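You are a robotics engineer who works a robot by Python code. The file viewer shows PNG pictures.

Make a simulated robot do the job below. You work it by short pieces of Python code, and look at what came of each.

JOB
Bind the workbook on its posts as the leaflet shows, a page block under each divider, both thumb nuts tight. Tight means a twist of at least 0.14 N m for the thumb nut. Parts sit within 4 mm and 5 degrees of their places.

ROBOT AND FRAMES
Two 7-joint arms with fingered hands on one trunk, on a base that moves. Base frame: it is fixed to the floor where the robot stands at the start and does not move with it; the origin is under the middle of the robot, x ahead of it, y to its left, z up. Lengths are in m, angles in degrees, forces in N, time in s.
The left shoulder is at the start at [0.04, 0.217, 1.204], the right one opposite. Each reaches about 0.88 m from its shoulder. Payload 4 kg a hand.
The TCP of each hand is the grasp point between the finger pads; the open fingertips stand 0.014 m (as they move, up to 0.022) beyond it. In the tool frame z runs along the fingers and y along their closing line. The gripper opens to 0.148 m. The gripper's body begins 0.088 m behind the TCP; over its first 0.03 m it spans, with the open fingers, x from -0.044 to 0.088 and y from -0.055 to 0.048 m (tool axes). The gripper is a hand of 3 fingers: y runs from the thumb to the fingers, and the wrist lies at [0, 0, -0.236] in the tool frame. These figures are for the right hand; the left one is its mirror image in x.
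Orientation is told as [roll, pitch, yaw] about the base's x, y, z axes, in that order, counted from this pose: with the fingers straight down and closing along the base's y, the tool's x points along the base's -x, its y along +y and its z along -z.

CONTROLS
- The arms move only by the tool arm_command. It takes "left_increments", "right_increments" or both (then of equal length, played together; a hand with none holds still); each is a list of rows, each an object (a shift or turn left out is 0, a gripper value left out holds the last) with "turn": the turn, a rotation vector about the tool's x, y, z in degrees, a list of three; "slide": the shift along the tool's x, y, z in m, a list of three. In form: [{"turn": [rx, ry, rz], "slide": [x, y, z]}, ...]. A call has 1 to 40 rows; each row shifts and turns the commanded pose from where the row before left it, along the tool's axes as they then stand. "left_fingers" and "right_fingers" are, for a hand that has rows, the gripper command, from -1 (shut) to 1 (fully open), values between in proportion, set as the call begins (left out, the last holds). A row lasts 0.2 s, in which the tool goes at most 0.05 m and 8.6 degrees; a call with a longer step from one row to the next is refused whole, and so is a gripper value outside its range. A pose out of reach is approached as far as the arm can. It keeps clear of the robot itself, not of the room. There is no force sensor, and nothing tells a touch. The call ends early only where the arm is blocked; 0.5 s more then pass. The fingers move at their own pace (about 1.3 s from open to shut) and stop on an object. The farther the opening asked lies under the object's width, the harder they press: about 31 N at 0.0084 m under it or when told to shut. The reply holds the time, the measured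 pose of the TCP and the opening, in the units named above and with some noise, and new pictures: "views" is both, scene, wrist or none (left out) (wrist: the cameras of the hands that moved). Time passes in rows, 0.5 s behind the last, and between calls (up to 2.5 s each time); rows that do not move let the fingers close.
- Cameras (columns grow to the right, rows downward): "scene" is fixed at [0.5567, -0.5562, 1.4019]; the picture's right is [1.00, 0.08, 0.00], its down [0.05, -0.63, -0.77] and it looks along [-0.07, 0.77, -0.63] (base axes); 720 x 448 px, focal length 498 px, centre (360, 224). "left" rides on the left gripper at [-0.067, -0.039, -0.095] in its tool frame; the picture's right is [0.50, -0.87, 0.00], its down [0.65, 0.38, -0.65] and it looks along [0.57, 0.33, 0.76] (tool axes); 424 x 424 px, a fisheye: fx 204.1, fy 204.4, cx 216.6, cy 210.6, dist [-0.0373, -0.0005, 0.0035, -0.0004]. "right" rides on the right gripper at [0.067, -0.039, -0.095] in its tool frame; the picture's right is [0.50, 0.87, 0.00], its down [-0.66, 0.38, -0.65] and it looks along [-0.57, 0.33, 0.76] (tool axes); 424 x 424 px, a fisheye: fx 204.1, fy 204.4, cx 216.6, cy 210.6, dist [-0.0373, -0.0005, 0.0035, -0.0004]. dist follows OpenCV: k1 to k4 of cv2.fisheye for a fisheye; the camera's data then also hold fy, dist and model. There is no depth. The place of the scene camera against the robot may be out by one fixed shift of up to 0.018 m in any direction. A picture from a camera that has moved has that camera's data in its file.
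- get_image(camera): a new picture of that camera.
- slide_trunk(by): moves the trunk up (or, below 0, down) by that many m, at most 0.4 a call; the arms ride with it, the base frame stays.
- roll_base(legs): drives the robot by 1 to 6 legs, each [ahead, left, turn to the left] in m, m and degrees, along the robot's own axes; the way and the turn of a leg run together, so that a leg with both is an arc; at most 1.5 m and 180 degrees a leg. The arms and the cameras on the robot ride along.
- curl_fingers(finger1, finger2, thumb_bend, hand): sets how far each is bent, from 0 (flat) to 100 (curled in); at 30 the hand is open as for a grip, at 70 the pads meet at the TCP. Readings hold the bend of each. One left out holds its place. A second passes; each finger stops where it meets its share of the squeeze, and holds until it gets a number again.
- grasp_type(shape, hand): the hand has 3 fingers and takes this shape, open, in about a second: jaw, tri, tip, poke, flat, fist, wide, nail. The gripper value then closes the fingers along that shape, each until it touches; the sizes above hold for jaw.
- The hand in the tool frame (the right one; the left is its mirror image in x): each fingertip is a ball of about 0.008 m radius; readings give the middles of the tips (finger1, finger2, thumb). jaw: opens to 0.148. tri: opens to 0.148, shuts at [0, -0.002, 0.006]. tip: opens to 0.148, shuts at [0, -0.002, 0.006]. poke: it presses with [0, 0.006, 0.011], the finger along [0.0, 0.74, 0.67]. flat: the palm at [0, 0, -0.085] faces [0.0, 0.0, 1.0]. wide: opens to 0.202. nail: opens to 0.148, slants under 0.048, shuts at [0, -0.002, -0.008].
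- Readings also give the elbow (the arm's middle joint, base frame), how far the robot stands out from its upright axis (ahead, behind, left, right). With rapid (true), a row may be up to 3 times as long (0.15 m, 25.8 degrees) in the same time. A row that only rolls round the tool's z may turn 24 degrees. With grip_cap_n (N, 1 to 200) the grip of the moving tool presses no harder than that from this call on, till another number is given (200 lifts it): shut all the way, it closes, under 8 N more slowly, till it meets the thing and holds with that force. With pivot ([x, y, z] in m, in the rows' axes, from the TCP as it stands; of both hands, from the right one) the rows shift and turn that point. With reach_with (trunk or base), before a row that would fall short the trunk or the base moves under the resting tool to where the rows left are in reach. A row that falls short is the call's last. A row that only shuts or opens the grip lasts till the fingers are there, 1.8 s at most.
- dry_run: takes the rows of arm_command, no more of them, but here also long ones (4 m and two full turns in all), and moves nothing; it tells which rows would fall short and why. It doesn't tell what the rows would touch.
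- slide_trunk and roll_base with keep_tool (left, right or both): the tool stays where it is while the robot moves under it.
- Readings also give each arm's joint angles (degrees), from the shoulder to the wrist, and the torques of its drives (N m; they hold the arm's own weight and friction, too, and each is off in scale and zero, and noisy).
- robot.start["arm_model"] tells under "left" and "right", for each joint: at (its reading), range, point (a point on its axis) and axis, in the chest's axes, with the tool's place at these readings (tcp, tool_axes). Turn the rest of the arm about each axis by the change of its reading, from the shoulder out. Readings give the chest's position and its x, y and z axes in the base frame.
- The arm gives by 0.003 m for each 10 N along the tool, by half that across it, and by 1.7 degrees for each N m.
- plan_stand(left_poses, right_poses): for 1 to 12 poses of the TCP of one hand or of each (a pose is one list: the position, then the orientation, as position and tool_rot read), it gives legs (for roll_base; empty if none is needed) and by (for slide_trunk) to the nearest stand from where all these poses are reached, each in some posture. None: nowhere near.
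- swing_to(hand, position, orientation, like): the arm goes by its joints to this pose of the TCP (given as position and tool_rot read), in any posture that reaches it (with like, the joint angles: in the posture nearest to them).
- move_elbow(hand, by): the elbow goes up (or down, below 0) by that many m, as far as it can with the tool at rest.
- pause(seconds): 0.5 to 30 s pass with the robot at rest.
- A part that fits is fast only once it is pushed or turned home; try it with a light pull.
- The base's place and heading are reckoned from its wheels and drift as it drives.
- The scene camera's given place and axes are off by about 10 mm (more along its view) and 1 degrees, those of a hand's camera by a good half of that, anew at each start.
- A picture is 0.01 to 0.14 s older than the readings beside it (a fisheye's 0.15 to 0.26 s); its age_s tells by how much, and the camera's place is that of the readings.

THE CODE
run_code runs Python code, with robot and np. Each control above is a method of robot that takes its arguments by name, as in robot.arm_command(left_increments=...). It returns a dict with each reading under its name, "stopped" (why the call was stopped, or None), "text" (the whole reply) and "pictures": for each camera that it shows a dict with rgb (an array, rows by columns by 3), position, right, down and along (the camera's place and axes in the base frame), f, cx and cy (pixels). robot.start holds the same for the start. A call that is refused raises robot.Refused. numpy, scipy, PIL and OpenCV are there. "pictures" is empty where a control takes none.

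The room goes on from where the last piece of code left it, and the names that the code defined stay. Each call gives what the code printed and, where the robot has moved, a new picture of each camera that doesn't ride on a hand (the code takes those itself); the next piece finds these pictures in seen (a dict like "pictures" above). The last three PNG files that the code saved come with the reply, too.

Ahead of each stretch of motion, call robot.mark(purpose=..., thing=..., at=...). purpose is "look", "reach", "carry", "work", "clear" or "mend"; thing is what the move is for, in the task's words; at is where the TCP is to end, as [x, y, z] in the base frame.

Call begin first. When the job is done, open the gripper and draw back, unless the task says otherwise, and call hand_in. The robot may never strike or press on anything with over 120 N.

Request:
begin()

```text
The code runs in /workdir/runs/start0.
t: 0.0
left_position: [0.4922, 0.388, 1.0861]
left_tool_rot: [0.1, 0.1, -0.1]
left_finger_gap: 0.1479
left_shape: jaw
left_bend: [30.0, 30.0, 30.0]
left_fingertips: [[-0.0705, 0.0414, 0.0057], [0.0705, 0.0407, 0.0057], [0.0003, -0.0818, 0.006]]
left_joint angles: [97.0, -17.9, 77.7, 92.5, -49.8, -130.8, 61.2]
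left_joint torques: [17.96, -0.88, -4.76, 0.93, -0.26, 0.12, -0.06]
left_elbow: [0.3935, 0.1341, 1.2512]
right_position: [0.4515, -0.0209, 1.0107]
right_tool_rot: [0.1, 0.1, -0.2]
right_finger_gap: 0.148
right_shape: jaw
right_bend: [30.0, 30.0, 30.0]
right_fingertips: [[0.0711, 0.0412, 0.0054], [-0.0704, 0.0414, 0.0056], [0.0004, -0.083, 0.0059]]
right_joint angles: [93.1, 17.0, -85.5, 102.8, -124.8, 116.1, 137.5]
right_joint torques: [17.17, 0.07, 6.33, -1.02, 0.02, 0.18, -0.13]
right_elbow: [0.3972, -0.2919, 1.2239]
trunk travel left (down, up): [-0.375, 0.131]
robot x, y, heading: [0.0035, 0.0003, -0.0]
stands out: [0.587, 0.276, 0.446, 0.35]
chest position: [0.007, 0.0011, 1.2037]
chest axes: [[1.0, 0.0, -0.0051], [0.0, 1.0, -0.0003], [0.0051, 0.0003, 1.0]]
at 0 s; pictures: scene
```

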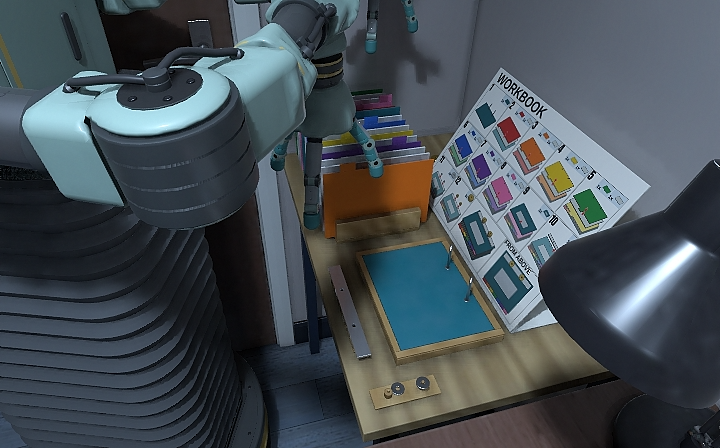

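```python
from PIL import Image
import cv2, json
print(robot.start.keys())
print(robot.start['arm_model'])
def save(p,name,scale=1,crop=None):
    im=Image.fromarray(np.asarray(p['rgb']).astype(np.uint8))
    if crop: im=im.crop(crop)
    if scale!=1: im=im.resize((int(im.width*scale),int(im.height*scale)),Image.BICUBIC)
    im.save(name)
P={}
for c in ['scene','left','right']:
    r=robot.get_image(camera=c)
    P[c]=r['pictures'][c]
    print(c,{k:v for k,v in P[c].items() if k!='rgb'})
save(P['scene'],'s.png',4,(400,50,680,350))
save(P['left'],'l.png',2.5)
save(P['right'],'r.png',2.5)
```

```text
dict_keys(['stopped', 'text', 't', 'left_position', 'left_tool_rot', 'left_finger_gap', 'left_shape', 'left_bend', 'left_fingertips', 'left_joint angles', 'left_joint torques', 'left_elbow', 'right_position', 'right_tool_rot', 'right_finger_gap', 'right_shape', 'right_bend', 'right_fingertips', 'right_joint angles', 'right_joint torques', 'right_elbow', 'trunk travel left (down, up)', 'robot x, y, heading', 'stands out', 'chest position', 'chest axes', 'pictures', 'arm_model'])
{'left': {'at': [97.03, -17.86, 77.74, 92.47, -49.85, -130.79, 61.16], 'range': [[-66.0, 170.0], [-23.0, 147.0], [-147.0, 147.0], [2.0, 144.0], [-164.0, 164.0], [-164.0, 164.0], [-172.0, 172.0]], 'point': [[0.0339, 0.1461, 0.001], [0.0339, 0.2162, 0.0011], [0.1373, 0.1826, 0.0143], [0.3868, 0.1322, 0.0528], [0.4359, 0.2079, 0.0784], [0.4792, 0.3859, 0.1244], [0.4796, 0.3861, 0.0694]], 'axis': [[0.0, -1.0, -0.0003], [-0.1273, -0.0003, 0.9919], [-0.9441, 0.3067, -0.1211], [-0.189, -0.2024, 0.9609], [-0.2292, -0.9424, -0.2436], [0.4118, -0.7607, 0.5019], [-0.0081, -0.0022, 1.0]], 'slides': [False, False, False, False, False, False, False], 'tcp': [0.4811, 0.3864, -0.1112], 'tool_axes': [[-1.0, 0.0025, -0.0081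], [0.0025, 1.0, 0.0022], [0.0081, 0.0022, -1.0]]}, 'right': {'at': [93.06, 16.95, -85.45, 102.76, -124.83, 116.1, 137.52], 'range': [[-66.0, 170.0], [-23.0, 147.0], [-147.0, 147.0], [2.0, 144.0], [-164.0, 164.0], [-164.0, 164.0], [-172.0, 172.0]], 'point': [[0.0339, -0.1468, 0.001], [0.0339, -0.2169, 0.0009], [0.1385, -0.2489, 0.0071], [0.3912, -0.2948, 0.0242], [0.4271, -0.2086, 0.0338], [0.4399, -0.0208, 0.0492], [0.4404, -0.0207, -0.0058]], 'axis': [[0.0, -1.0, -0.0003], [0.0584, 0.0003, -0.9983], [0.9549, -0.2916, 0.0558], [-0.0813, -0.0761, 0.9938], [0.0676, 0.9944, 0.0817], [-0.6327, 0.5875, -0.5045], [0.0081, 0.0014, -1.0]], 'slides': [False, False, False, False, False, False, False], 'tcp': [0.4418, -0.0204, -0.1865], 'tool_axes': [[-1.0, 0.0031, -0.0081], [0.0031, 1.0, 0.0015], [0.0081, 0.0014, -1.0]]}}
scene {'position': array([ 0.5567, -0.5562,  1.4019]), 'right': array([0.9964, 0.0843, 0.    ]), 'down': array([ 0.0534, -0.6314, -0.7736]), 'along': array([-0.0653,  0.7708, -0.6337]), 'f': 498.4, 'cx': 360.0, 'cy': 224.0, 'age_s': 0.063}
left {'position': array([0.5601, 0.3461, 1.1799]), 'right': array([-5.027e-01, -8.644e-01, -5.000e-04]), 'down': array([-0.6529,  0.3794,  0.6556]), 'along': array([-0.5666,  0.3299, -0.755 ]), 'f': 204.1, 'cx': 216.6, 'cy': 210.6, 'fy': 204.4, 'dist': array([-0.0373, -0.0005,  0.0035, -0.0004]), 'model': 'fisheye', 'age_s': 0.198}
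right {'position': array([ 0.3847, -0.0559,  1.1066]), 'right': array([-0.4971,  0.8677,  0.0036]), 'down': array([0.6586, 0.3746, 0.6526]), 'along': array([ 0.565 ,  0.3268, -0.7576]), 'f': 204.1, 'cx': 216.6, 'cy': 210.6, 'fy': 204.4, 'dist': array([-0.0373, -0.0005,  0.0035, -0.0004]), 'model': 'fisheye', 'age_s': 0.228}
at 0 s; pictures: s.png, l.png, r.png
```

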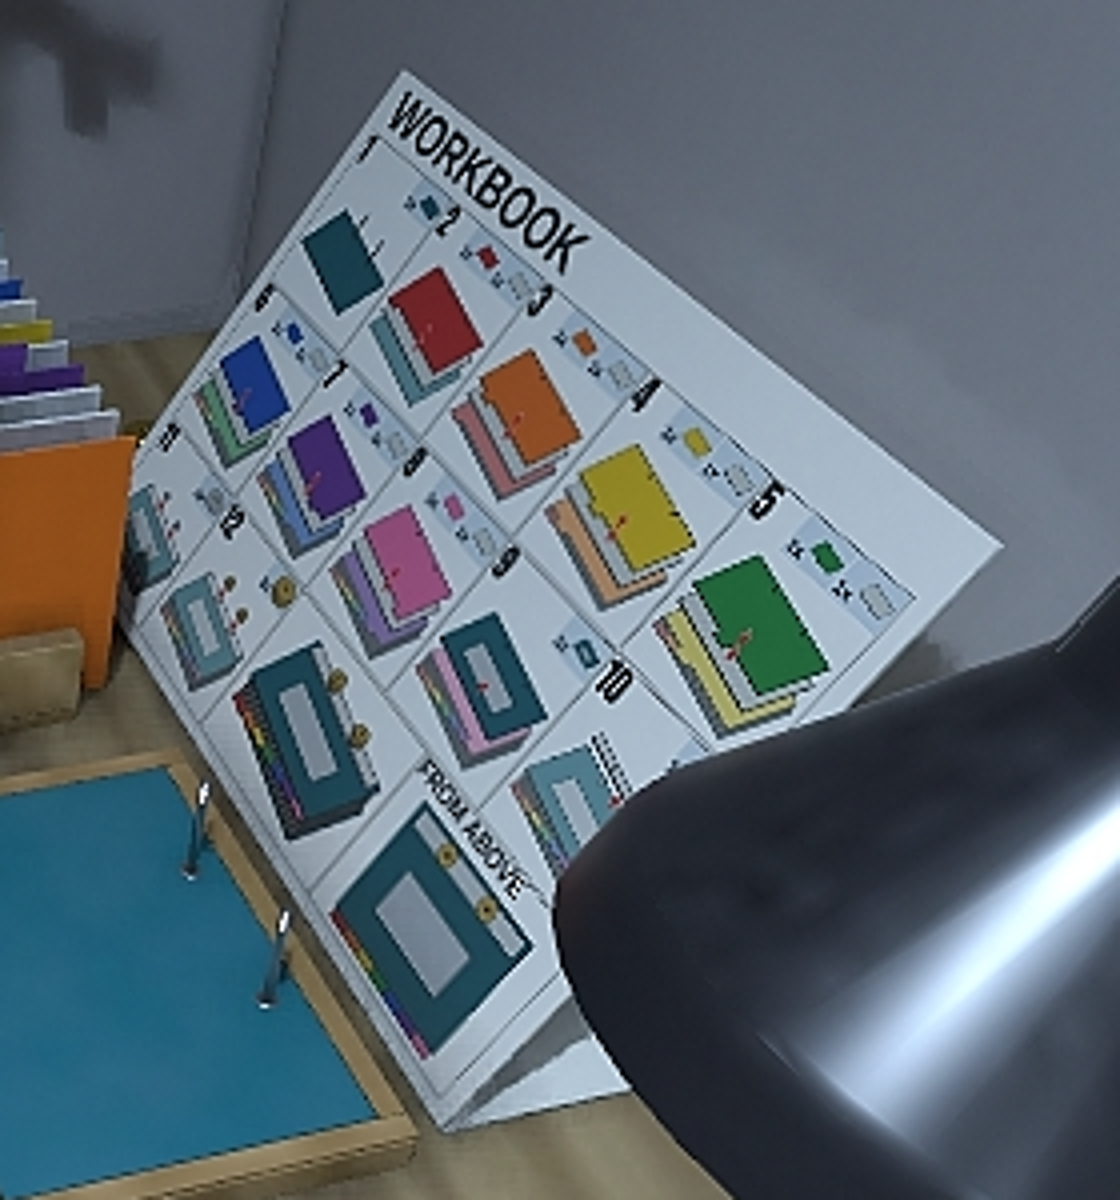

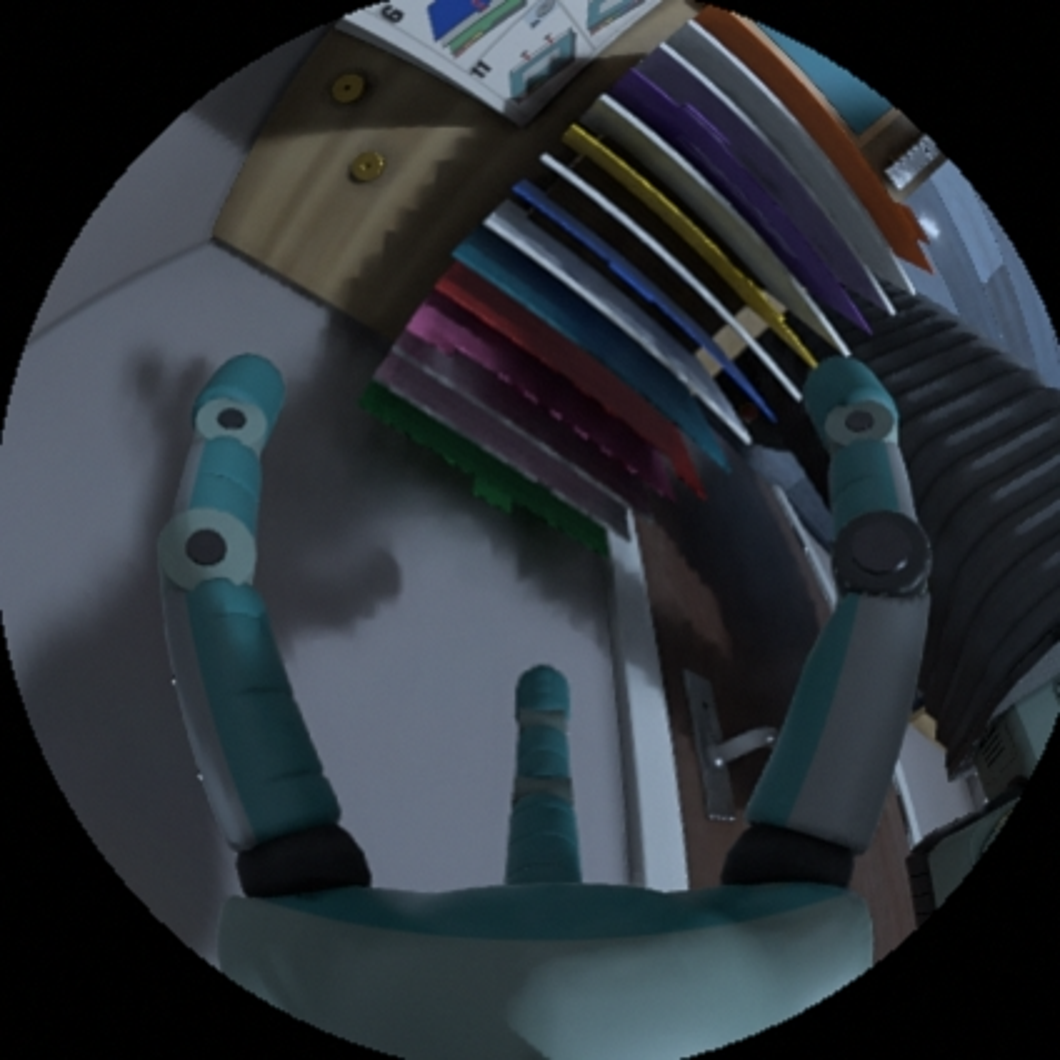

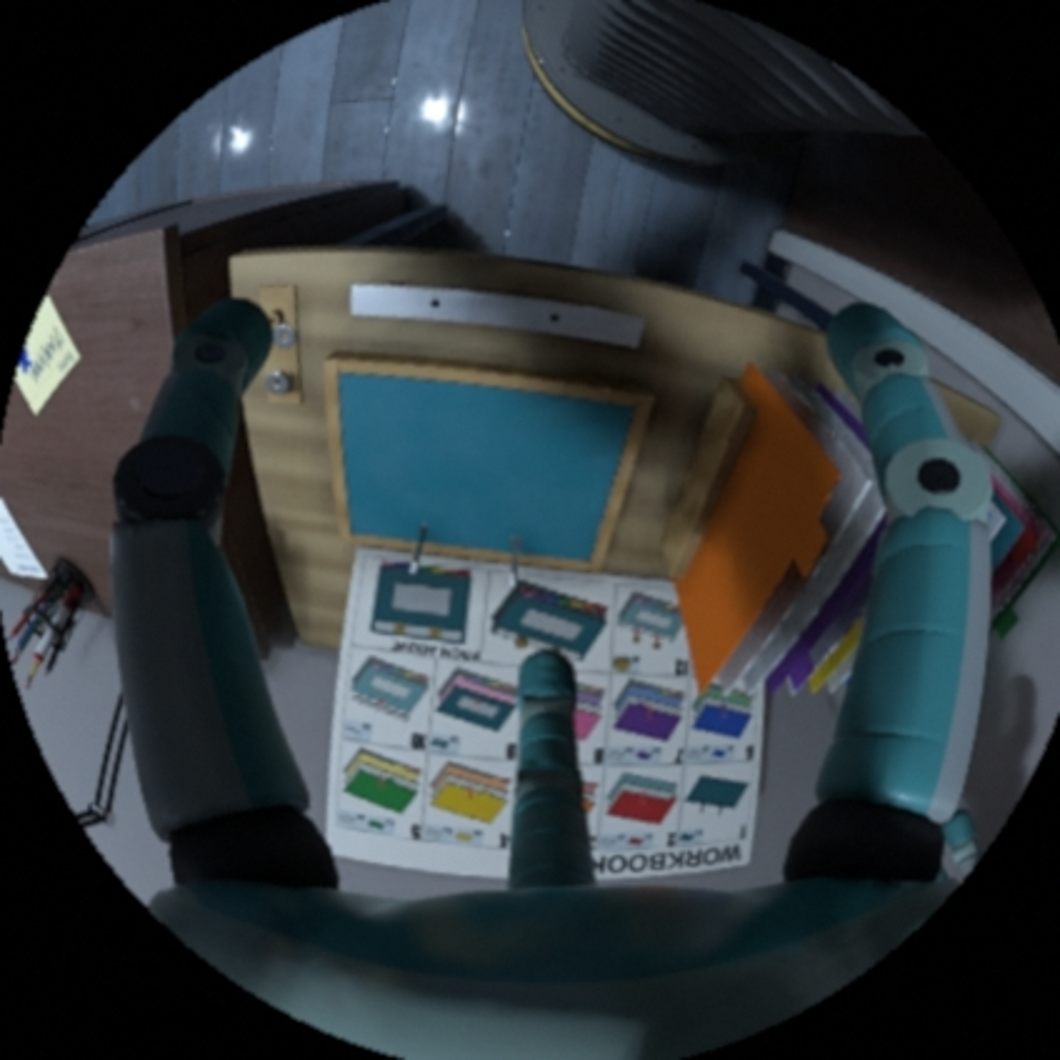

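```python
def avg(c,n=8):
    ps=[robot.get_image(camera=c)['pictures'][c] for _ in range(n)]
    p=dict(ps[-1]); p['rgb']=np.mean([np.asarray(q['rgb'],float) for q in ps],0)
    for k in ['position','right','down','along']:
        p[k]=np.mean([q[k] for q in ps],0)
    return p
def gam(p,g=0.75):
    q=dict(p); q['rgb']=255*(np.asarray(p['rgb'],float)/255)**g; return q
S0=avg('scene',12); L0=avg('left',12); R0=avg('right',12)
save(gam(S0),'s.png',5,(300,70,520,270))
save(gam(S0),'s2.png',5,(310,230,530,430))
# rectify leaflet
src=np.float32([[400+404/4,50+70/4],[400+1003/4,50+543/4],[400+440/4,50+1132/4],[400+100/4,50+600/4]])-0.5
dst=np.float32([[20,20],[1420,20],[1420,1020],[20,1020]])
H=cv2.getPerspectiveTransform(src,dst)
im=cv2.warpPerspective(gam(S0)['rgb'].astype(np.uint8),H,(1440,1040),flags=cv2.INTER_CUBIC)
Image.fromarray(im).save('leaf.png')
```

```text
at 0 s; pictures: s.png, s2.png, leaf.png
```

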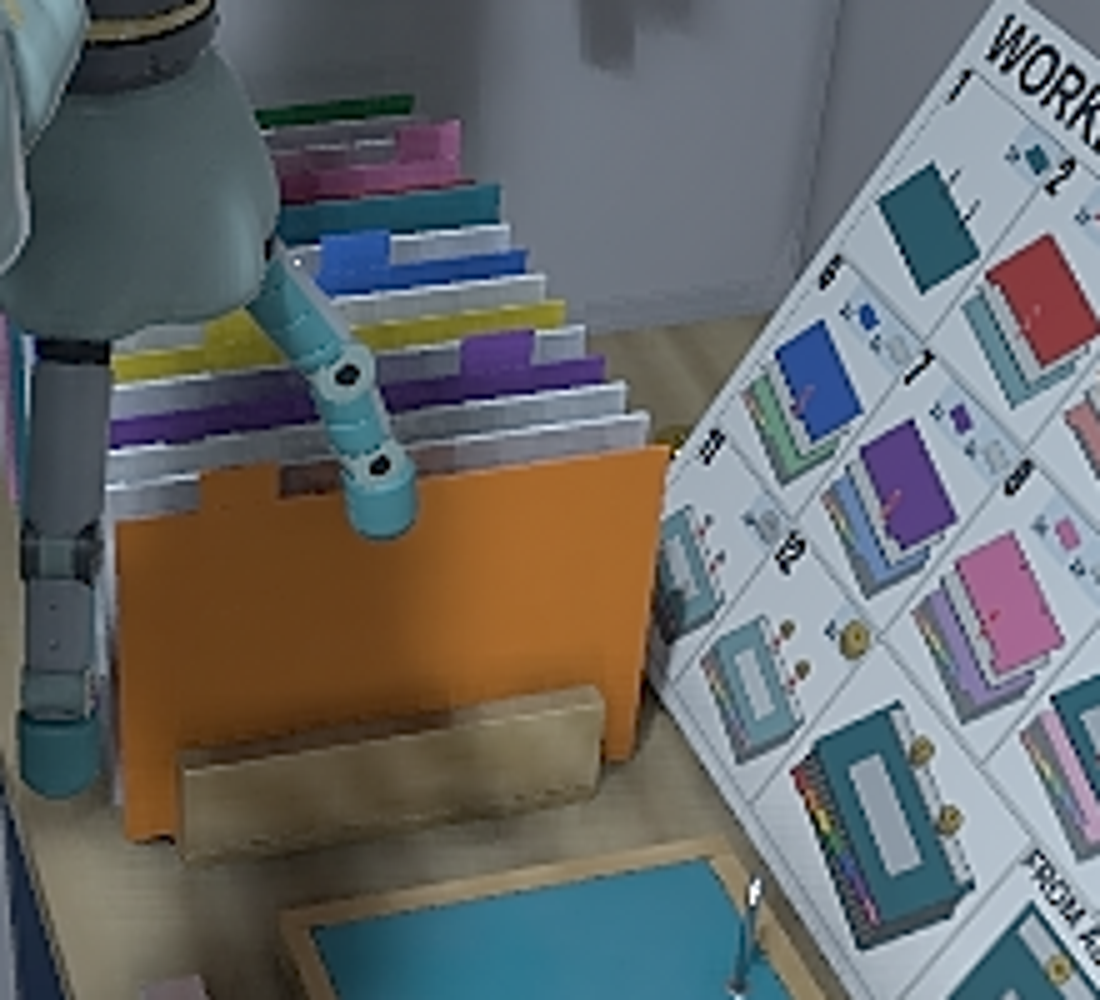

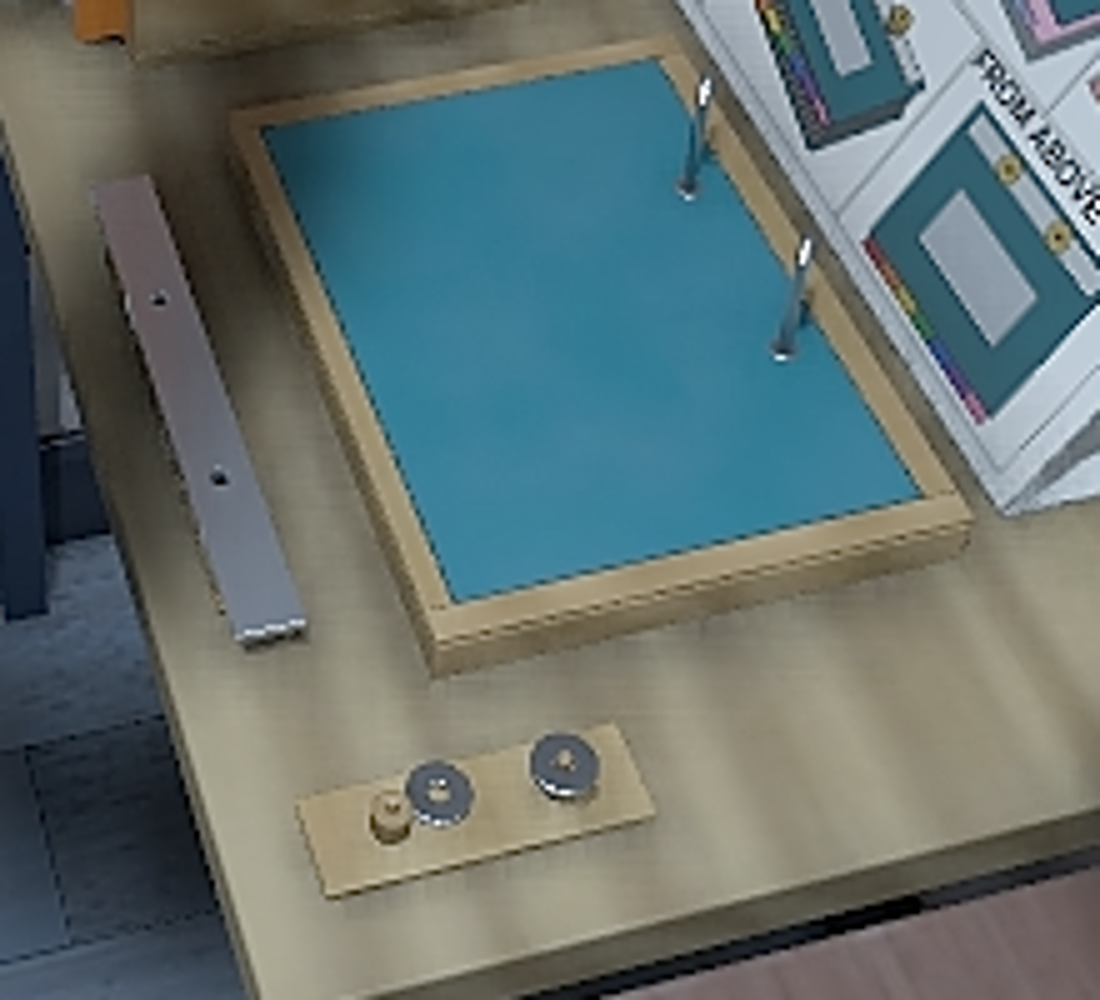

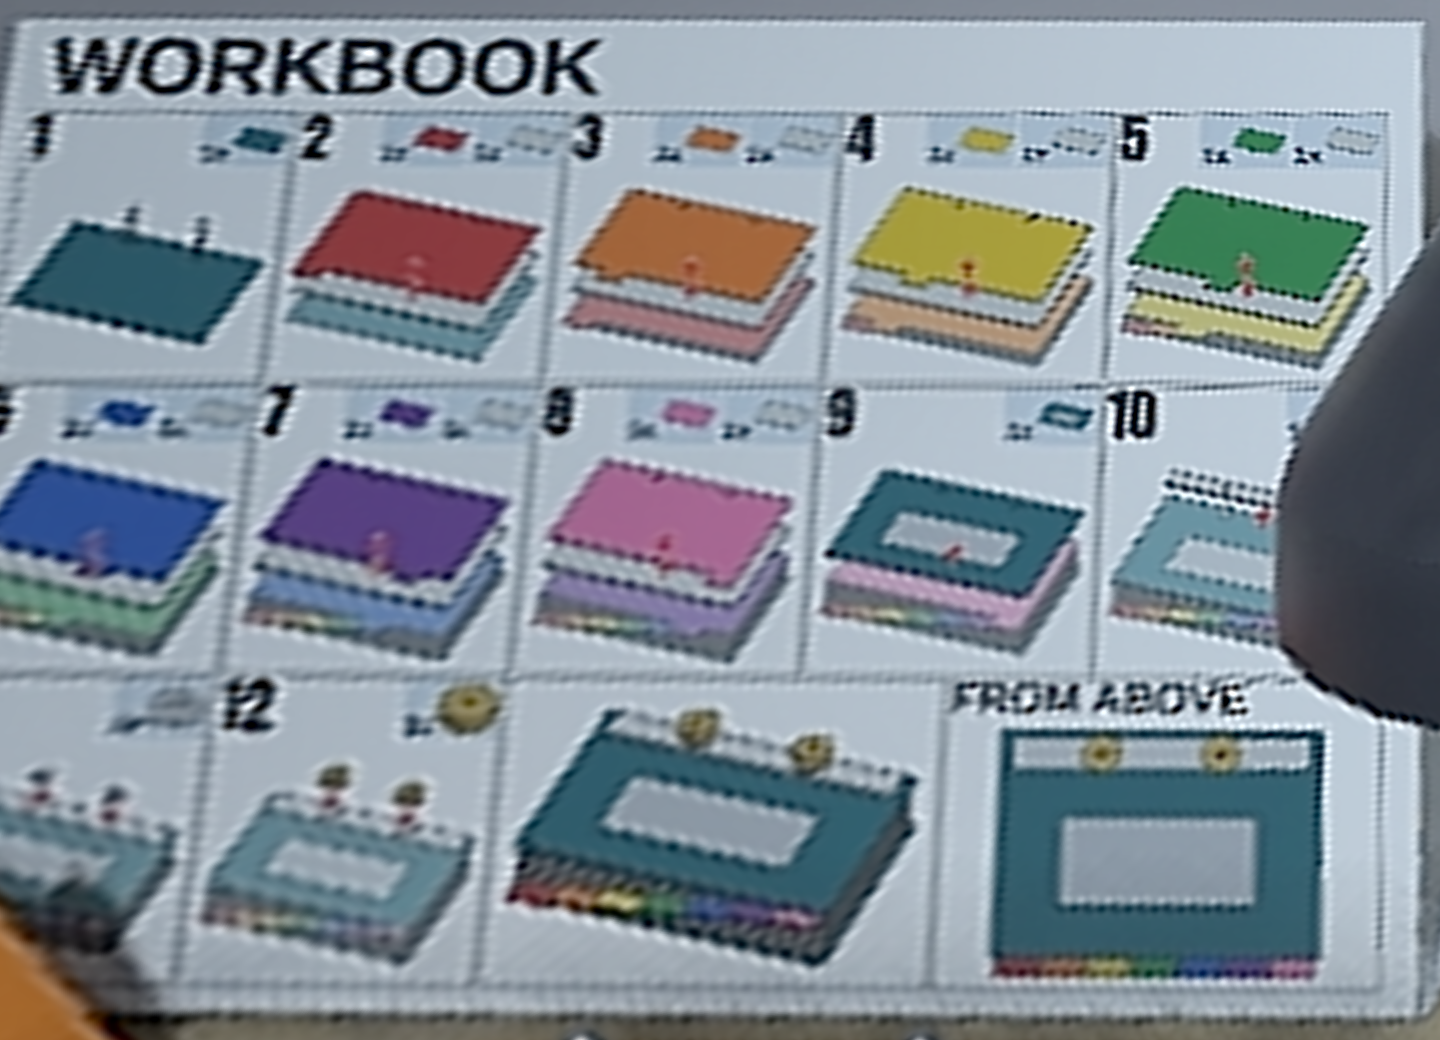

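```python
from PIL import ImageDraw
from scipy.spatial.transform import Rotation as Rot
from scipy.optimize import least_squares
def camR(p): return np.array([p['right'],p['down'],p['along']]).T
def ray(p,uv):
    u,v=uv
    if p.get('model')=='fisheye':
        x=(u-p['cx'])/p['f']; y=(v-p['cy'])/p['fy']; td=np.hypot(x,y); k=p['dist']; t=td
        for _ in range(20): t=td/(1+k[0]*t**2+k[1]*t**4+k[2]*t**6+k[3]*t**8)
        d=np.array([x/td*np.sin(t),y/td*np.sin(t),np.cos(t)]) if td>1e-9 else np.array([0,0,1.])
    else:
        d=np.array([(u-p['cx'])/p['f'],(v-p['cy'])/p['f'],1.]); d/=np.linalg.norm(d)
    d=camR(p)@d
    return d/np.linalg.norm(d)
def proj(p,X):
    X=np.asarray(X,float); c=(X-p['position'])@camR(p)
    if p.get('model')=='fisheye':
        r=np.hypot(c[...,0],c[...,1])+1e-12; t=np.arctan2(r,c[...,2]); k=p['dist']
        td=t*(1+k[0]*t**2+k[1]*t**4+k[2]*t**6+k[3]*t**8)
        return np.stack([p['cx']+p['f']*td*c[...,0]/r,p['cy']+p['fy']*td*c[...,1]/r],-1)
    return np.stack([p['cx']+p['f']*c[...,0]/c[...,2],p['cy']+p['f']*c[...,1]/c[...,2]],-1)
def tri(obs):
    A=np.zeros((3,3)); b=np.zeros(3)
    for p,uv in obs:
        d=ray(p,uv); M=np.eye(3)-np.outer(d,d); A+=M; b+=M@p['position']
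    X=np.linalg.solve(A,b)
    return X,[np.round(proj(p,X)-uv,1) for p,uv in obs]
def onz(p,uv,z):
    d=ray(p,uv); return p['position']+d*(z-p['position'][2])/d[2]
def zoom(p,name,crop,s,g=0.75,pts=None,lines=None,grid=10):
    a=255*(np.clip(np.asarray(p['rgb'],float),0,255)/255)**g
    im=Image.fromarray(a.astype(np.uint8)).crop(crop); im=im.resize((im.width*s,im.height*s),Image.BICUBIC)
    d=ImageDraw.Draw(im)
    f=lambda u,v:((u+0.5-crop[0])*s,(v+0.5-crop[1])*s)
    if grid:
        for u in range((crop[0]//grid+1)*grid,crop[2],grid):
            x,_=f(u,0); d.line([x,0,x,8],fill=(255,255,0)); d.text((x-8,9),str(u),fill=(255,255,0))
        for v in range((crop[1]//grid+1)*grid,crop[3],grid):
            _,y=f(0,v); d.line([0,y,8,y],fill=(255,255,0)); d.text((10,y-5),str(v),fill=(255,255,0))
    for q in (pts if pts is not None else []):
        x,y=f(*q); d.line([x-4,y,x+4,y],fill=(255,0,0)); d.line([x,y-4,x,y+4],fill=(255,0,0))
    for l in (lines or []):
        d.line([f(*q) for q in l],fill=(255,0,0))
    if name: im.save(name)
    return im
np.set_printoptions(precision=4,suppress=True,linewidth=150)
zoom(R0,'a.png',(80,90,280,250),6)
zoom(R0,'b.png',(260,110,424,300),6)
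zoom(L0,'c.png',(130,0,390,230),5)
```

```text
at 0 s; pictures: a.png, b.png, c.png
```

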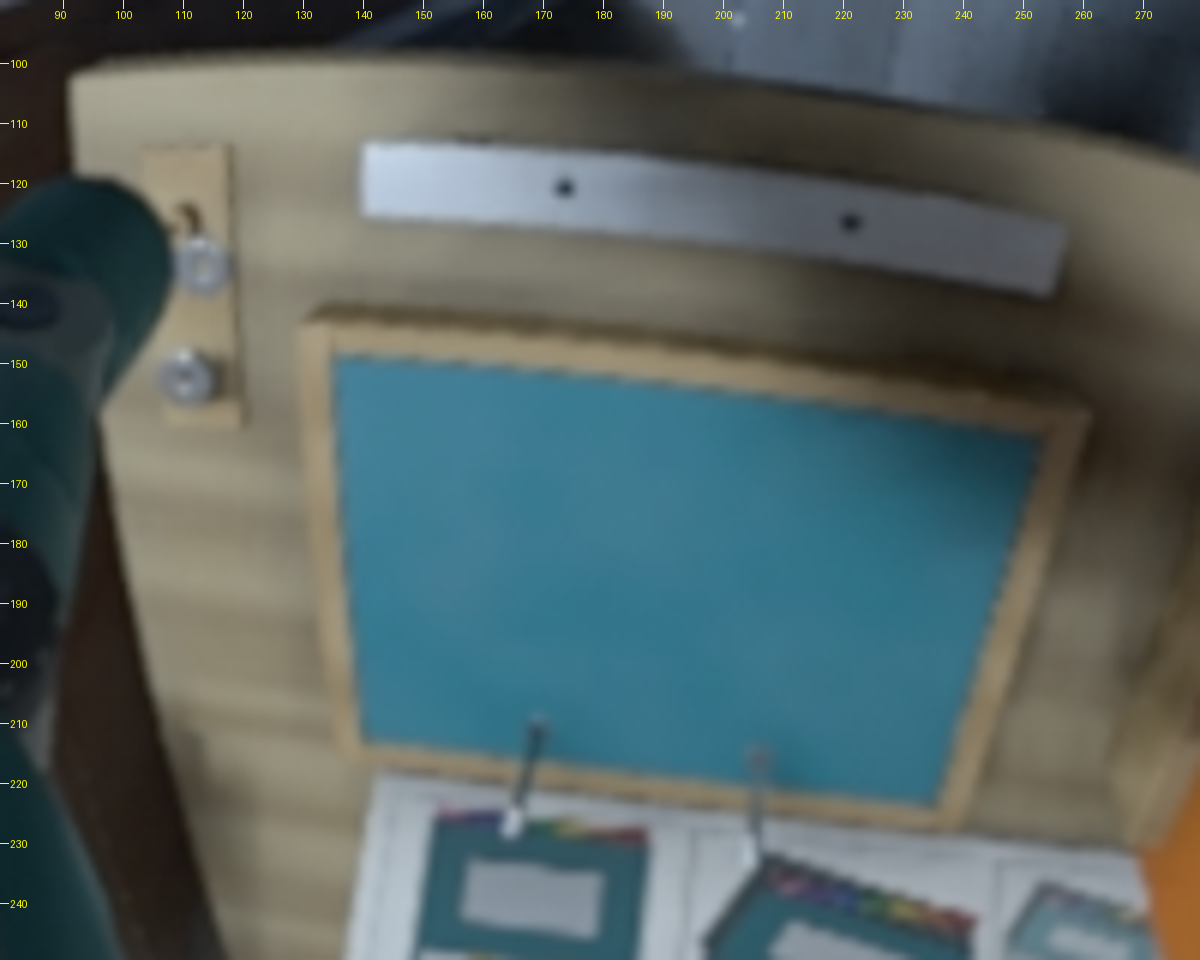

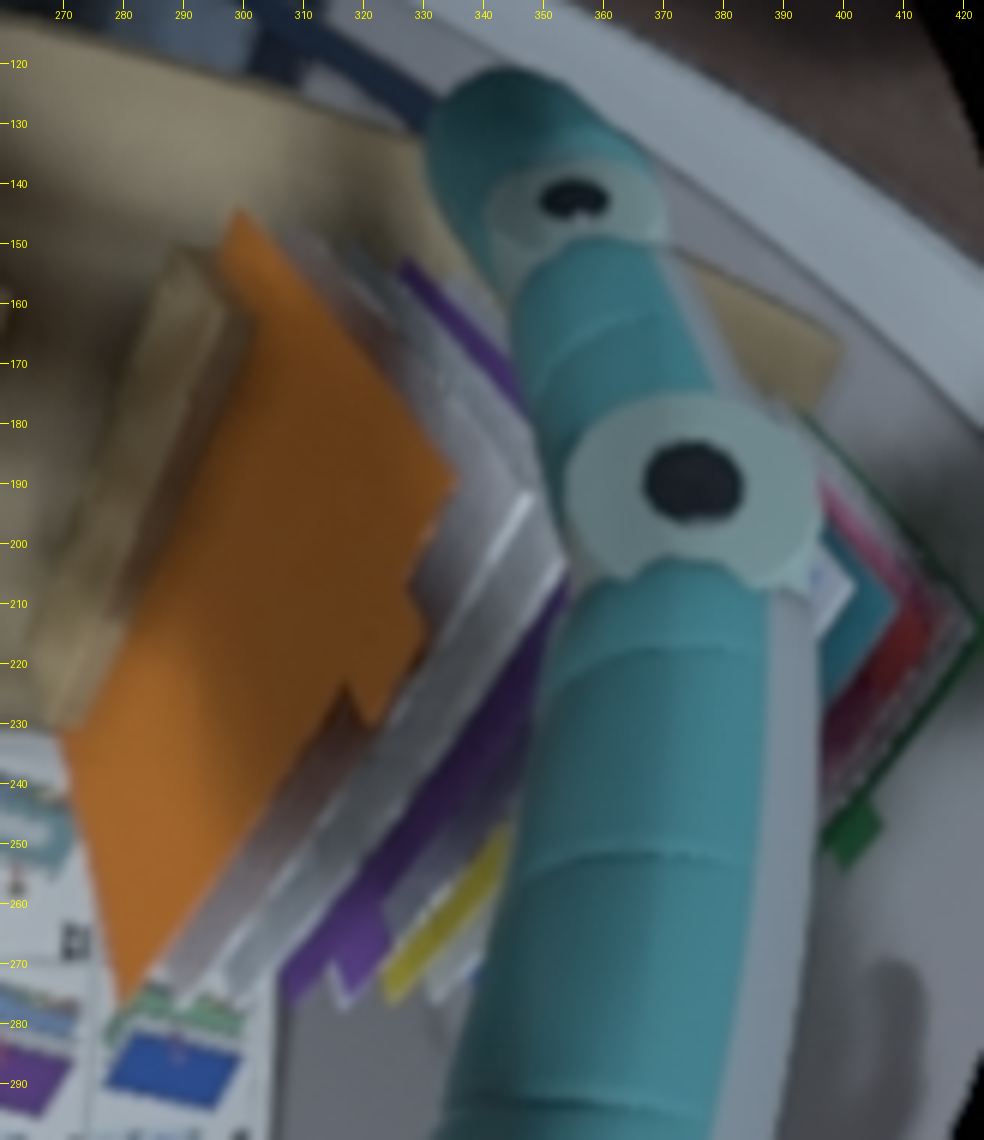

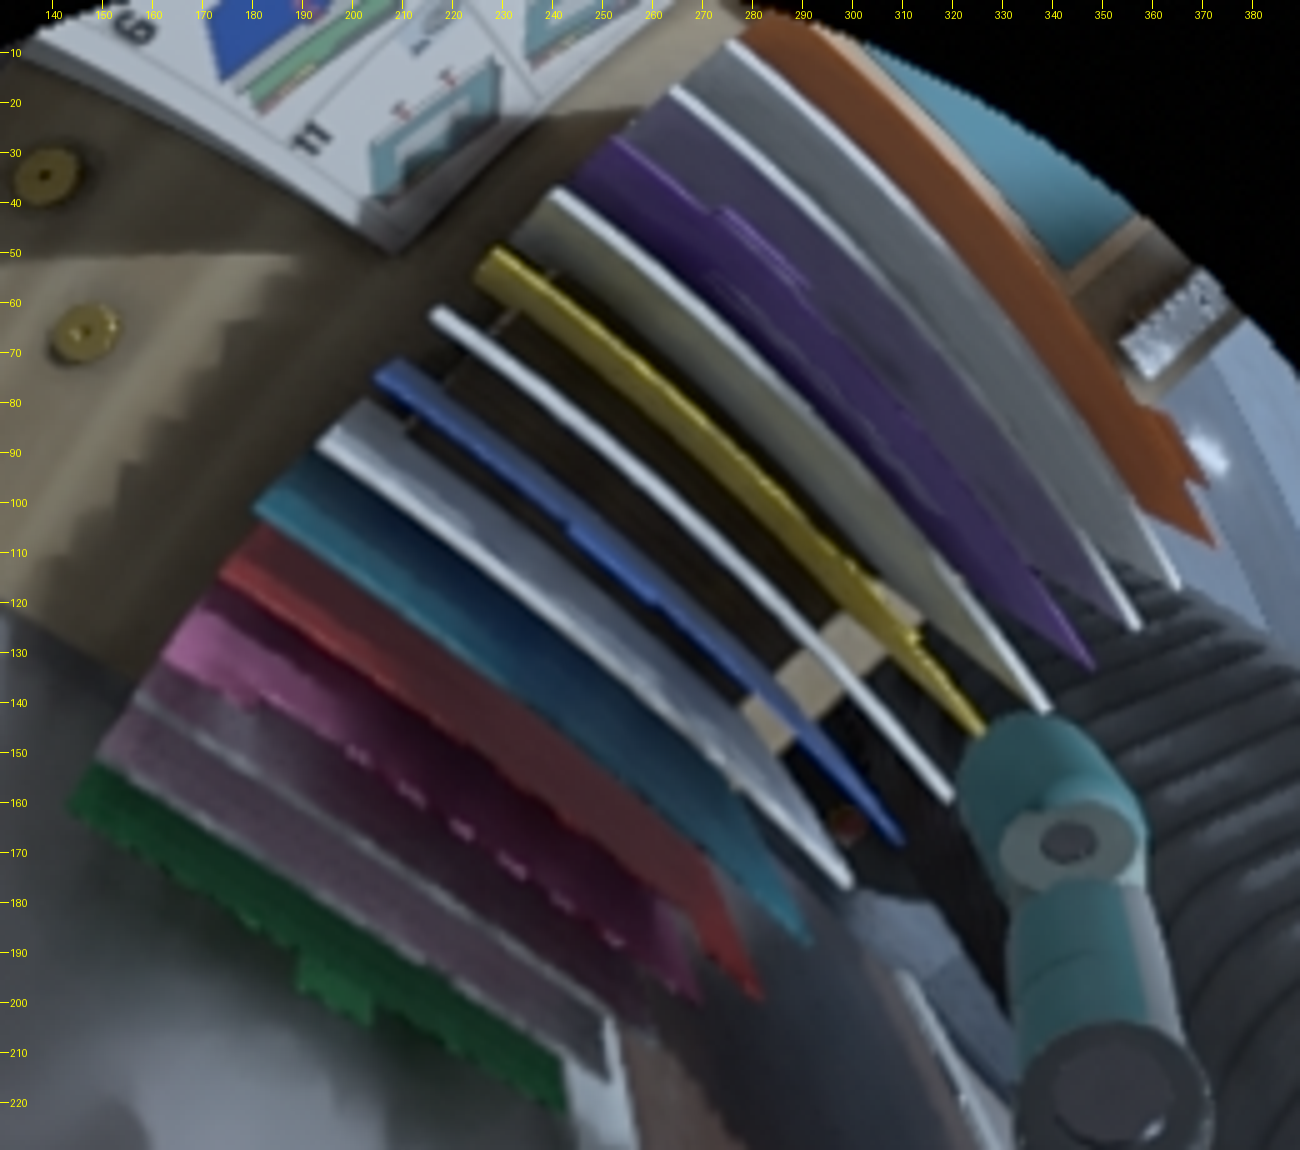

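```python
s2=lambda x,y:np.array([310+x/5-.5,230+y/5-.5])
s1=lambda x,y:np.array([300+x/5-.5,70+y/5-.5])
ra=lambda x,y:np.array([80+x/6-.5,90+y/6-.5])
rb=lambda x,y:np.array([260+x/6-.5,110+y/6-.5])
lc=lambda x,y:np.array([130+x/5-.5,y/5-.5])
F={
'cNL':[(S0,s2(262,127)),(R0,ra(1045,436))],
'cFL':[(S0,s2(660,57)),(R0,ra(938,808))],
'cFR':[(S0,s2(925,495)),(R0,ra(360,743))],
'cNR':[(S0,s2(452,603)),(R0,ra(332,355))],
'pLb':[(S0,s2(688,190)),(R0,ra(758,758))],
'pRb':[(S0,s2(783,352)),(R0,ra(538,730))],
'pLt':[(S0,s2(706,78)),(R0,ra(752,862))],
'pRt':[(S0,s2(806,240)),(R0,ra(512,835))],
'bhL':[(S0,s2(158,299)),(R0,ra(851,222))],
'bhR':[(S0,s2(219,477)),(R0,ra(565,187))],
'bNL':[(S0,s2(95,185)),(R0,ra(1067,225))],
'bFL':[(S0,s2(149,175)),(R0,ra(1052,296))],
'bFR':[(S0,s2(303,620)),(R0,ra(362,215))],
'bNR':[(S0,s2(236,632)),(R0,ra(362,143))],
'w1':[(S0,s2(438,792)),(R0,ra(203,266))],
'w2':[(S0,s2(564,765)),(R0,ra(185,377))],
'wbFL':[(S0,s2(615,724)),(R0,ra(243,426))],
'wbNL':[(S0,s2(297,801)),(R0,ra(232,145))],
'tabC':[(S0,np.array([362,435.])),(R0,ra(70,76))],
'oTN':[(S0,s1(117,522)),(R0,rb(458,481))],
'oTF':[(S0,s1(670,446)),(R0,rb(120,1012))],
'oBN':[(S0,s1(126,841)),(R0,rb(240,206)),(L0,lc(1217,548))],
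'oTab1':[(S0,s1(200,473)),(R0,rb(430,637))],
'oTab2':[(S0,s1(278,463)),(R0,rb(372,728))],
'w2F':[(S0,s1(649,413)),(L0,lc(730,42))],
'w3F':[(S0,s1(625,383)),(L0,lc(673,89))],
'puF':[(S0,s1(604,356)),(L0,lc(615,138))],
'w5F':[(S0,s1(584,326)),(L0,lc(555,190))],
'yeF':[(S0,s1(564,301)),(L0,lc(495,250))],
'w7F':[(S0,s1(544,275)),(L0,lc(434,312))],
'blF':[(S0,s1(526,250)),(L0,lc(376,376))],
'w9F':[(S0,s1(508,226)),(L0,lc(318,442))],
'teF':[(S0,s1(500,184)),(L0,lc(254,508))],
'reF':[(S0,s1(474,180)),(L0,lc(218,572))],
'grF':[(S0,s1(413,95)),(L0,lc(68,808))],
}
for k,o in F.items():
    X,e=tri(o); print(k,X,e)
```

```text
cNL [0.4984 0.0856 0.7956] [array([-4.2,  3.4]), array([0.2, 5.4])]
cFL [0.6453 0.1468 0.7853] [array([-2.2,  3.5]), array([0.8, 3.3])]
cFR [ 0.7155 -0.0582  0.7938] [array([-3. ,  3.5]), array([0.6, 3.2])]
cNR [ 0.5711 -0.111   0.7968] [array([-4.3,  2.9]), array([0.2, 4.2])]
pLb [0.6516 0.0735 0.7898] [array([-2.2,  3.1]), array([0.6, 3. ])]
pRb [ 0.6779 -0.0007  0.7911] [array([-2.7,  3.3]), array([0.6, 3.2])]
pLt [0.6521 0.074  0.8403] [array([-2.3,  3.7]), array([0.9, 3.6])]
pRt [ 0.6786 -0.0004  0.8419] [array([-2.5,  3.6]), array([0.7, 3.4])]
bhL [0.4707 0.0028 0.7957] [array([-4.5,  2.4]), array([-0.3,  5.1])]
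bhR [ 0.4976 -0.0685  0.7948] [array([-4.9,  2.5]), array([-0.2,  5.1])]
bNL [0.4421 0.0519 0.7974] [array([-5. ,  2.5]), array([-0.5,  5.7])]
bFL [0.4609 0.0611 0.7947] [array([-4.2,  2.5]), array([-0.2,  5. ])]
bFR [ 0.5278 -0.1181  0.7944] [array([-4.5,  2.4]), array([-0. ,  4.3])]
bNR [ 0.508  -0.1253  0.7965] [array([-5.1,  2.4]), array([-0.2,  4.8])]
w1 [ 0.5686 -0.1639  0.7824] [array([-4.9,  2.8]), array([0.1, 4.1])]
w2 [ 0.6035 -0.1573  0.7891] [array([-4.6,  3.1]), array([0.2, 4. ])]
wbFL [ 0.6193 -0.1358  0.7784] [array([-4.3,  3.2]), array([0.3, 3.9])]
wbNL [ 0.5292 -0.1679  0.78  ] [array([-5.1,  2.4]), array([-0.1,  4.2])]
tabC [ 0.526  -0.2319  0.7776] [array([-4.5,  1.8]), array([-0.1,  3.2])]
oTN [0.426  0.1571 0.9134] [array([-3.2,  4.5]), array([1.3, 6.8])]
oTF [0.6242 0.2292 0.9137] [array([-0.4,  2.5]), array([1., 2.])]
oBN [0.4134 0.0955 0.8458] [array([-15.3,  -7.3]), array([-1.8,  0.7]), array([ -4.3, -12.9])]
oTab1 [0.4556 0.1773 0.9231] [array([-1.6,  4.1]), array([1.8, 4.9])]
oTab2 [0.4832 0.1857 0.9241] [array([-1.1,  3.7]), array([1.7, 4. ])]
w2F [0.6105 0.2407 0.9246] [array([-3.4,  0.4]), array([-2.4, -3.9])]
w3F [0.6022 0.2616 0.9247] [array([-3.2,  0.3]), array([-2.4, -3.8])]
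puF [0.5947 0.2816 0.9245] [array([-3.1,  0.2]), array([-2.4, -3.8])]
w5F [0.5874 0.302  0.9259] [array([-2.9,  0.1]), array([-2.3, -3.6])]
yeF [0.5795 0.3224 0.9254] [array([-3.,  0.]), array([-2.4, -3.7])]
w7F [0.5718 0.3429 0.9257] [array([-2.8, -0. ]), array([-2.3, -3.5])]
blF [0.5643 0.363  0.9261] [array([-2.7, -0.1]), array([-2.3, -3.6])]
w9F [0.5567 0.3836 0.9262] [array([-2.6, -0.2]), array([-2.2, -3.4])]
teF [0.5519 0.4038 0.9351] [array([-2.9, -0.3]), array([-2.5, -3.9])]
reF [0.5416 0.4226 0.9275] [array([-2.4, -0.3]), array([-2. , -3.3])]
grF [0.5118 0.496  0.9327] [array([-2.4, -0.7]), array([-1.7, -3.3])]
at 0 s; pictures: none, as the robot has not moved
```

```python
AM=robot.start['arm_model']
def fk(hand,q,allp=False):
    m=AM[hand]; R=np.eye(3); t=np.zeros(3); pts=[]; axs=[]
    for i in range(7):
        p=np.array(m['point'][i]); a=np.array(m['axis'][i]); a=a/np.linalg.norm(a)
        pts.append(R@p+t); axs.append(R@a)
        Ri=Rot.from_rotvec(a*np.radians(q[i]-m['at'][i])).as_matrix()
        t=R@(p-Ri@p)+t; R=R@Ri
    T=R@np.array(m['tcp'])+t; A=R@np.array(m['tool_axes']).T
    return (T,A,np.array(pts),np.array(axs)) if allp else (T,A)
R_REF=np.diag([-1.,1,-1])
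def rpy2R(r): return Rot.from_euler('xyz',r,degrees=True).as_matrix()@R_REF
def R2rpy(R): return Rot.from_matrix(R@R_REF.T).as_euler('xyz',degrees=True)
def ik(hand,p,R,chest,head,q0,w=1e-3):
    Rc=Rot.from_euler('z',head,degrees=True).as_matrix()
    pl=Rc.T@(np.array(p)-chest); Rl=Rc.T@R
    rg=np.array(AM[hand]['range'])
    def f(q):
        T,A=fk(hand,q)
        return np.r_[(T-pl)*10,Rot.from_matrix(A@Rl.T).as_rotvec(),w*np.radians(q-q0)]
    s=least_squares(f,np.clip(q0,rg[:,0]+1,rg[:,1]-1),bounds=(rg[:,0],rg[:,1]),x_scale=57)
    return s.x,np.linalg.norm(s.fun[:6])
th=np.radians(20); A_=np.array([np.cos(th),np.sin(th),0]); B_=np.array([-np.sin(th),np.cos(th),0]); Z_=np.array([0,0,1.])
def W(a,b,z): return a*A_+b*B_+z*Z_
def AB(X): X=np.asarray(X); return np.stack([X@A_,X@B_,X@Z_],-1)
for uv in [lc(48,176),lc(86,332)]: print('nut',AB(onz(L0,uv,0.785)))
print('corner',AB(onz(L0,np.array([213,238])/2.5,0.776)), AB(onz(L0,np.array([338,28])/2.5,0.776)), AB(onz(L0,lc(397,252),0.776)))
for k,o in F.items(): print(k,AB(tri(o)[0]))
for h in ['left','right']:
    T,A,pts,axs=fk(h,np.zeros(7),True); print(h,T,A,pts,axs,sep='\n')
```

```text
nut [0.8102 0.1589 0.785 ]
nut [0.7548 0.206  0.785 ]
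corner [0.8553 0.3308 0.776 ] [0.8579 0.1186 0.776 ] [0.6791 0.1146 0.776 ]
cNL [ 0.4976 -0.09    0.7956]
cFL [ 0.6566 -0.0828  0.7853]
cFR [ 0.6525 -0.2995  0.7938]
cNR [ 0.4987 -0.2996  0.7968]
pLb [ 0.6375 -0.1538  0.7898]
pRb [ 0.6367 -0.2325  0.7911]
pLt [ 0.6381 -0.1535  0.8403]
pRt [ 0.6375 -0.2325  0.8419]
bhL [ 0.4433 -0.1584  0.7957]
bhR [ 0.4441 -0.2345  0.7948]
bNL [ 0.4332 -0.1024  0.7974]
bFL [ 0.454  -0.1002  0.7947]
bFR [ 0.4556 -0.2914  0.7944]
bNR [ 0.4345 -0.2915  0.7965]
w1 [ 0.4782 -0.3485  0.7824]
w2 [ 0.5133 -0.3542  0.7891]
wbFL [ 0.5355 -0.3394  0.7784]
wbNL [ 0.4399 -0.3387  0.78  ]
tabC [ 0.415  -0.3978  0.7776]
oTN [0.454  0.0019 0.9134]
oTF [0.6649 0.0019 0.9137]
oBN [ 0.4212 -0.0516  0.8458]
oTab1 [0.4888 0.0107 0.9231]
oTab2 [0.5176 0.0092 0.9241]
w2F [0.656  0.0174 0.9246]
w3F [0.6554 0.0398 0.9247]
puF [0.6552 0.0612 0.9245]
w5F [0.6552 0.0829 0.9259]
yeF [0.6548 0.1047 0.9254]
w7F [0.6546 0.1267 0.9257]
blF [0.6544 0.1481 0.9261]
w9F [0.6544 0.17   0.9262]
teF [0.6567 0.1907 0.9351]
reF [0.6535 0.2119 0.9275]
grF [0.6506 0.291  0.9327]
left
[ 0.0382  0.2165 -0.8775]
[[-0.      1.      0.005 ]
 [ 1.     -0.      0.0003]
 [ 0.0003  0.005  -1.    ]]
[[ 0.0339  0.1461  0.001 ]
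 [ 0.034   0.2162  0.001 ]
 [ 0.0345  0.2162 -0.1085]
 [ 0.0659  0.2163 -0.364 ]
 [ 0.0362  0.2163 -0.453 ]
 [ 0.0371  0.2164 -0.6419]
 [ 0.0374  0.2165 -0.6969]]
[[ 0.     -1.     -0.0003]
 [ 1.     -0.      0.0049]
 [-0.005  -0.0003  1.    ]
 [ 0.     -1.     -0.0003]
 [-0.005  -0.0003  1.    ]
 [-0.0025 -0.8661  0.4999]
 [-0.005  -0.0003  1.    ]]
right
[ 0.0384 -0.2166 -0.8777]
[[-0.0002  1.      0.0051]
 [ 1.      0.0002  0.0003]
 [ 0.0003  0.0052 -1.    ]]
[[ 0.0339 -0.1468  0.001 ]
 [ 0.0338 -0.2169  0.001 ]
 [ 0.0345 -0.2169 -0.1086]
 [ 0.0658 -0.2168 -0.3641]
 [ 0.0362 -0.2168 -0.4531]
 [ 0.0372 -0.2168 -0.642 ]
 [ 0.0374 -0.2168 -0.697 ]]
[[ 0.     -1.     -0.0003]
 [-1.      0.     -0.005 ]
 [ 0.0051  0.0002 -1.    ]
 [ 0.0001 -1.     -0.0003]
 [ 0.005   0.0002 -1.    ]
 [ 0.0027 -0.8658 -0.5004]
 [ 0.0051  0.0003 -1.    ]]
at 0 s; pictures: none, as the robot has not moved
```

```python
print('wall floor',AB(onz(S0,(290,346),0)),AB(onz(S0,(330,338),0)),AB(onz(S0,(240,352),0)))
zoom(S0,'a.png',(180,200,440,448),4,0.6,grid=20)
# leaflet corners
print(AB(tri([(S0,(400+404/4-.5,50+70/4-.5)),(R0,(748/2.5,868/2.5))])[0]),AB(tri([(S0,(400+440/4-.5,50+1132/4-.5)),(R0,ra(375,775))])[0]))
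def Rplace(tilt,thumb_up=True):
    z=A_*np.cos(np.radians(tilt))-Z_*np.sin(np.radians(tilt)); x=-B_ if thumb_up else B_
    return np.array([x,np.cross(z,x),z]).T
def Rrack(thumb_up=True):
    z=-Z_; x=A_ if thumb_up else -A_
    return np.array([x,np.cross(z,x),z]).T
from scipy.spatial.transform import Slerp
def interp(p0,R0_,p1,R1,n):
    s=Slerp([0,1],Rot.from_matrix([R0_,R1]))
    return [(p0+(p1-p0)*t,s(t).as_matrix()) for t in np.linspace(0,1,n+1)[1:]]
def trace(hand,poses,chest,head,q0,n=8,verbose=True):
    q=np.array(q0,float); Rc=Rot.from_euler('z',head,degrees=True).as_matrix()
    T,A=fk(hand,q); p,R=Rc@T+chest,Rc@A
    for p1,R1 in poses:
        em=0
        for pp,RR in interp(p,R,p1,R1,n):
            q,e=ik(hand,pp,RR,chest,head,q); em=max(em,e)
        p,R=p1,R1
        T,A,pts,_=fk(hand,q,True)
        if verbose: print(AB(p1),np.round(q),round(em,3),'elbow',AB(Rc@pts[3]+chest).round(2))
    return q
q0=robot.start['left_joint angles']
for up in [True,False]:
  for (ca,cb,hd) in [(0.007,0,0),(0.08,-0.2,20)]:
    print(up,ca,cb,hd)
    ch=W(ca,cb,1.204)
    trace('left',[(W(.555,.15,1.0),Rrack(up)),(W(.555,.3,.91),Rrack(up)),(W(.555,.3,1.08),Rrack(up)),(W(.555,.0,1.08),Rrack(up)),(W(.515,-.19,.9),Rplace(15,up)),(W(.515,-.19,.83),Rplace(15,up))],ch,hd,q0)
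```

```text
wall floor [0.3774 0.3663 0.    ] [0.5166 0.3635 0.    ] [0.2105 0.386  0.    ]
[0.8394 0.1223 1.0293] [ 0.6818 -0.3006  0.7778]
True 0.007 0 0
[0.555 0.15  1.   ] [  71.  -23.   57.  105.   -4. -164.  -70.] 0.0 elbow [ 0.39 -0.03  1.11]
[0.555 0.3   0.91 ] [  59.   -4.   63.  101.    9. -160.  -83.] 0.0 elbow [0.42 0.08 1.03]
[0.555 0.3   1.08 ] [  84.   -3.   62.   99.  -14. -164.  -90.] 0.0 elbow [0.46 0.07 1.19]
[ 0.555 -0.     1.08 ] [ 133.  -23.  147.   88. -110.  -82.  -81.] 0.408 elbow [ 0.32 -0.02  1.42]
[ 0.515 -0.19   0.9  ] [  83.  -23.  147.    2. -121. -112.  -91.] 1.475 elbow [ 0.39 -0.04  1.14]
[ 0.515 -0.19   0.83 ] [  75.  -23.  147.    2. -131.  -99.  -97.] 1.47 elbow [ 0.37 -0.04  1.09]
True 0.08 -0.2 20
[0.555 0.15  1.   ] [  72.  -19.   58.  101.   -2. -164.  -89.] 0.0 elbow [ 0.45 -0.08  1.11]
[0.555 0.3   0.91 ] [  61.    4.   59.   82.    9. -152.  -96.] 0.0 elbow [0.44 0.06 1.05]
[0.555 0.3   1.08 ] [  85.    3.   61.   79.   -5. -164.  -94.] 0.0 elbow [0.48 0.06 1.19]
[ 0.555 -0.     1.08 ] [ 137.  -23.  147.   99. -109.  -78. -110.] 0.437 elbow [ 0.37 -0.11  1.44]
[ 0.515 -0.19   0.9  ] [ 100.  -23.  147.   67.  -78. -102. -172.] 1.952 elbow [ 0.46 -0.11  1.24]
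[ 0.515 -0.19   0.83 ] [  90.  -23.  147.   56.  -86.  -93. -172.] 1.949 elbow [ 0.46 -0.11  1.18]
False 0.007 0 0
[0.555 0.15  1.   ] [  71.  -23.   58.  105.   -6. -162.  108.] 0.0 elbow [ 0.39 -0.03  1.11]
[0.555 0.3   0.91 ] [  60.   -4.   64.  101.    7. -158.   95.] 0.0 elbow [0.42 0.08 1.03]
[0.555 0.3   1.08 ] [  84.   -3.   62.   99.  -14. -164.   90.] 0.0 elbow [0.46 0.07 1.19]
[ 0.555 -0.     1.08 ] [ 133.  -23.  147.   88. -110.  -82.   99.] 0.408 elbow [ 0.32 -0.02  1.42]
[ 0.515 -0.19   0.9  ] [  83.  -23.  147.    2. -121. -112.   89.] 1.474 elbow [ 0.39 -0.04  1.14]
[ 0.515 -0.19   0.83 ] [  75.  -23.  147.    2. -131.  -99.   83.] 1.469 elbow [ 0.37 -0.04  1.09]
False 0.08 -0.2 20
[0.555 0.15  1.   ] [  80.  -23.   71.  101.  -33. -136.   66.] 0.0 elbow [ 0.46 -0.1   1.16]
[0.555 0.3   0.91 ] [  72.   -1.   75.   82.  -24. -127.   59.] 0.0 elbow [0.46 0.04 1.1 ]
[0.555 0.3   1.08 ] [  91.    0.   71.   79.  -34. -140.   65.] 0.0 elbow [0.48 0.05 1.23]
[ 0.555 -0.     1.08 ] [ 137.  -23.  147.   99. -109.  -78.   70.] 0.437 elbow [ 0.37 -0.11  1.44]
[ 0.515 -0.19   0.9  ] [  87.  -23.  147.  117.   33. -164.  -83.] 1.134 elbow [ 0.46 -0.11  1.17]
[ 0.515 -0.19   0.83 ] [  72.  -23.  147.  102.   48. -164.  -84.] 1.127 elbow [ 0.43 -0.11  1.08]
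at 0 s; pictures: a.png
```

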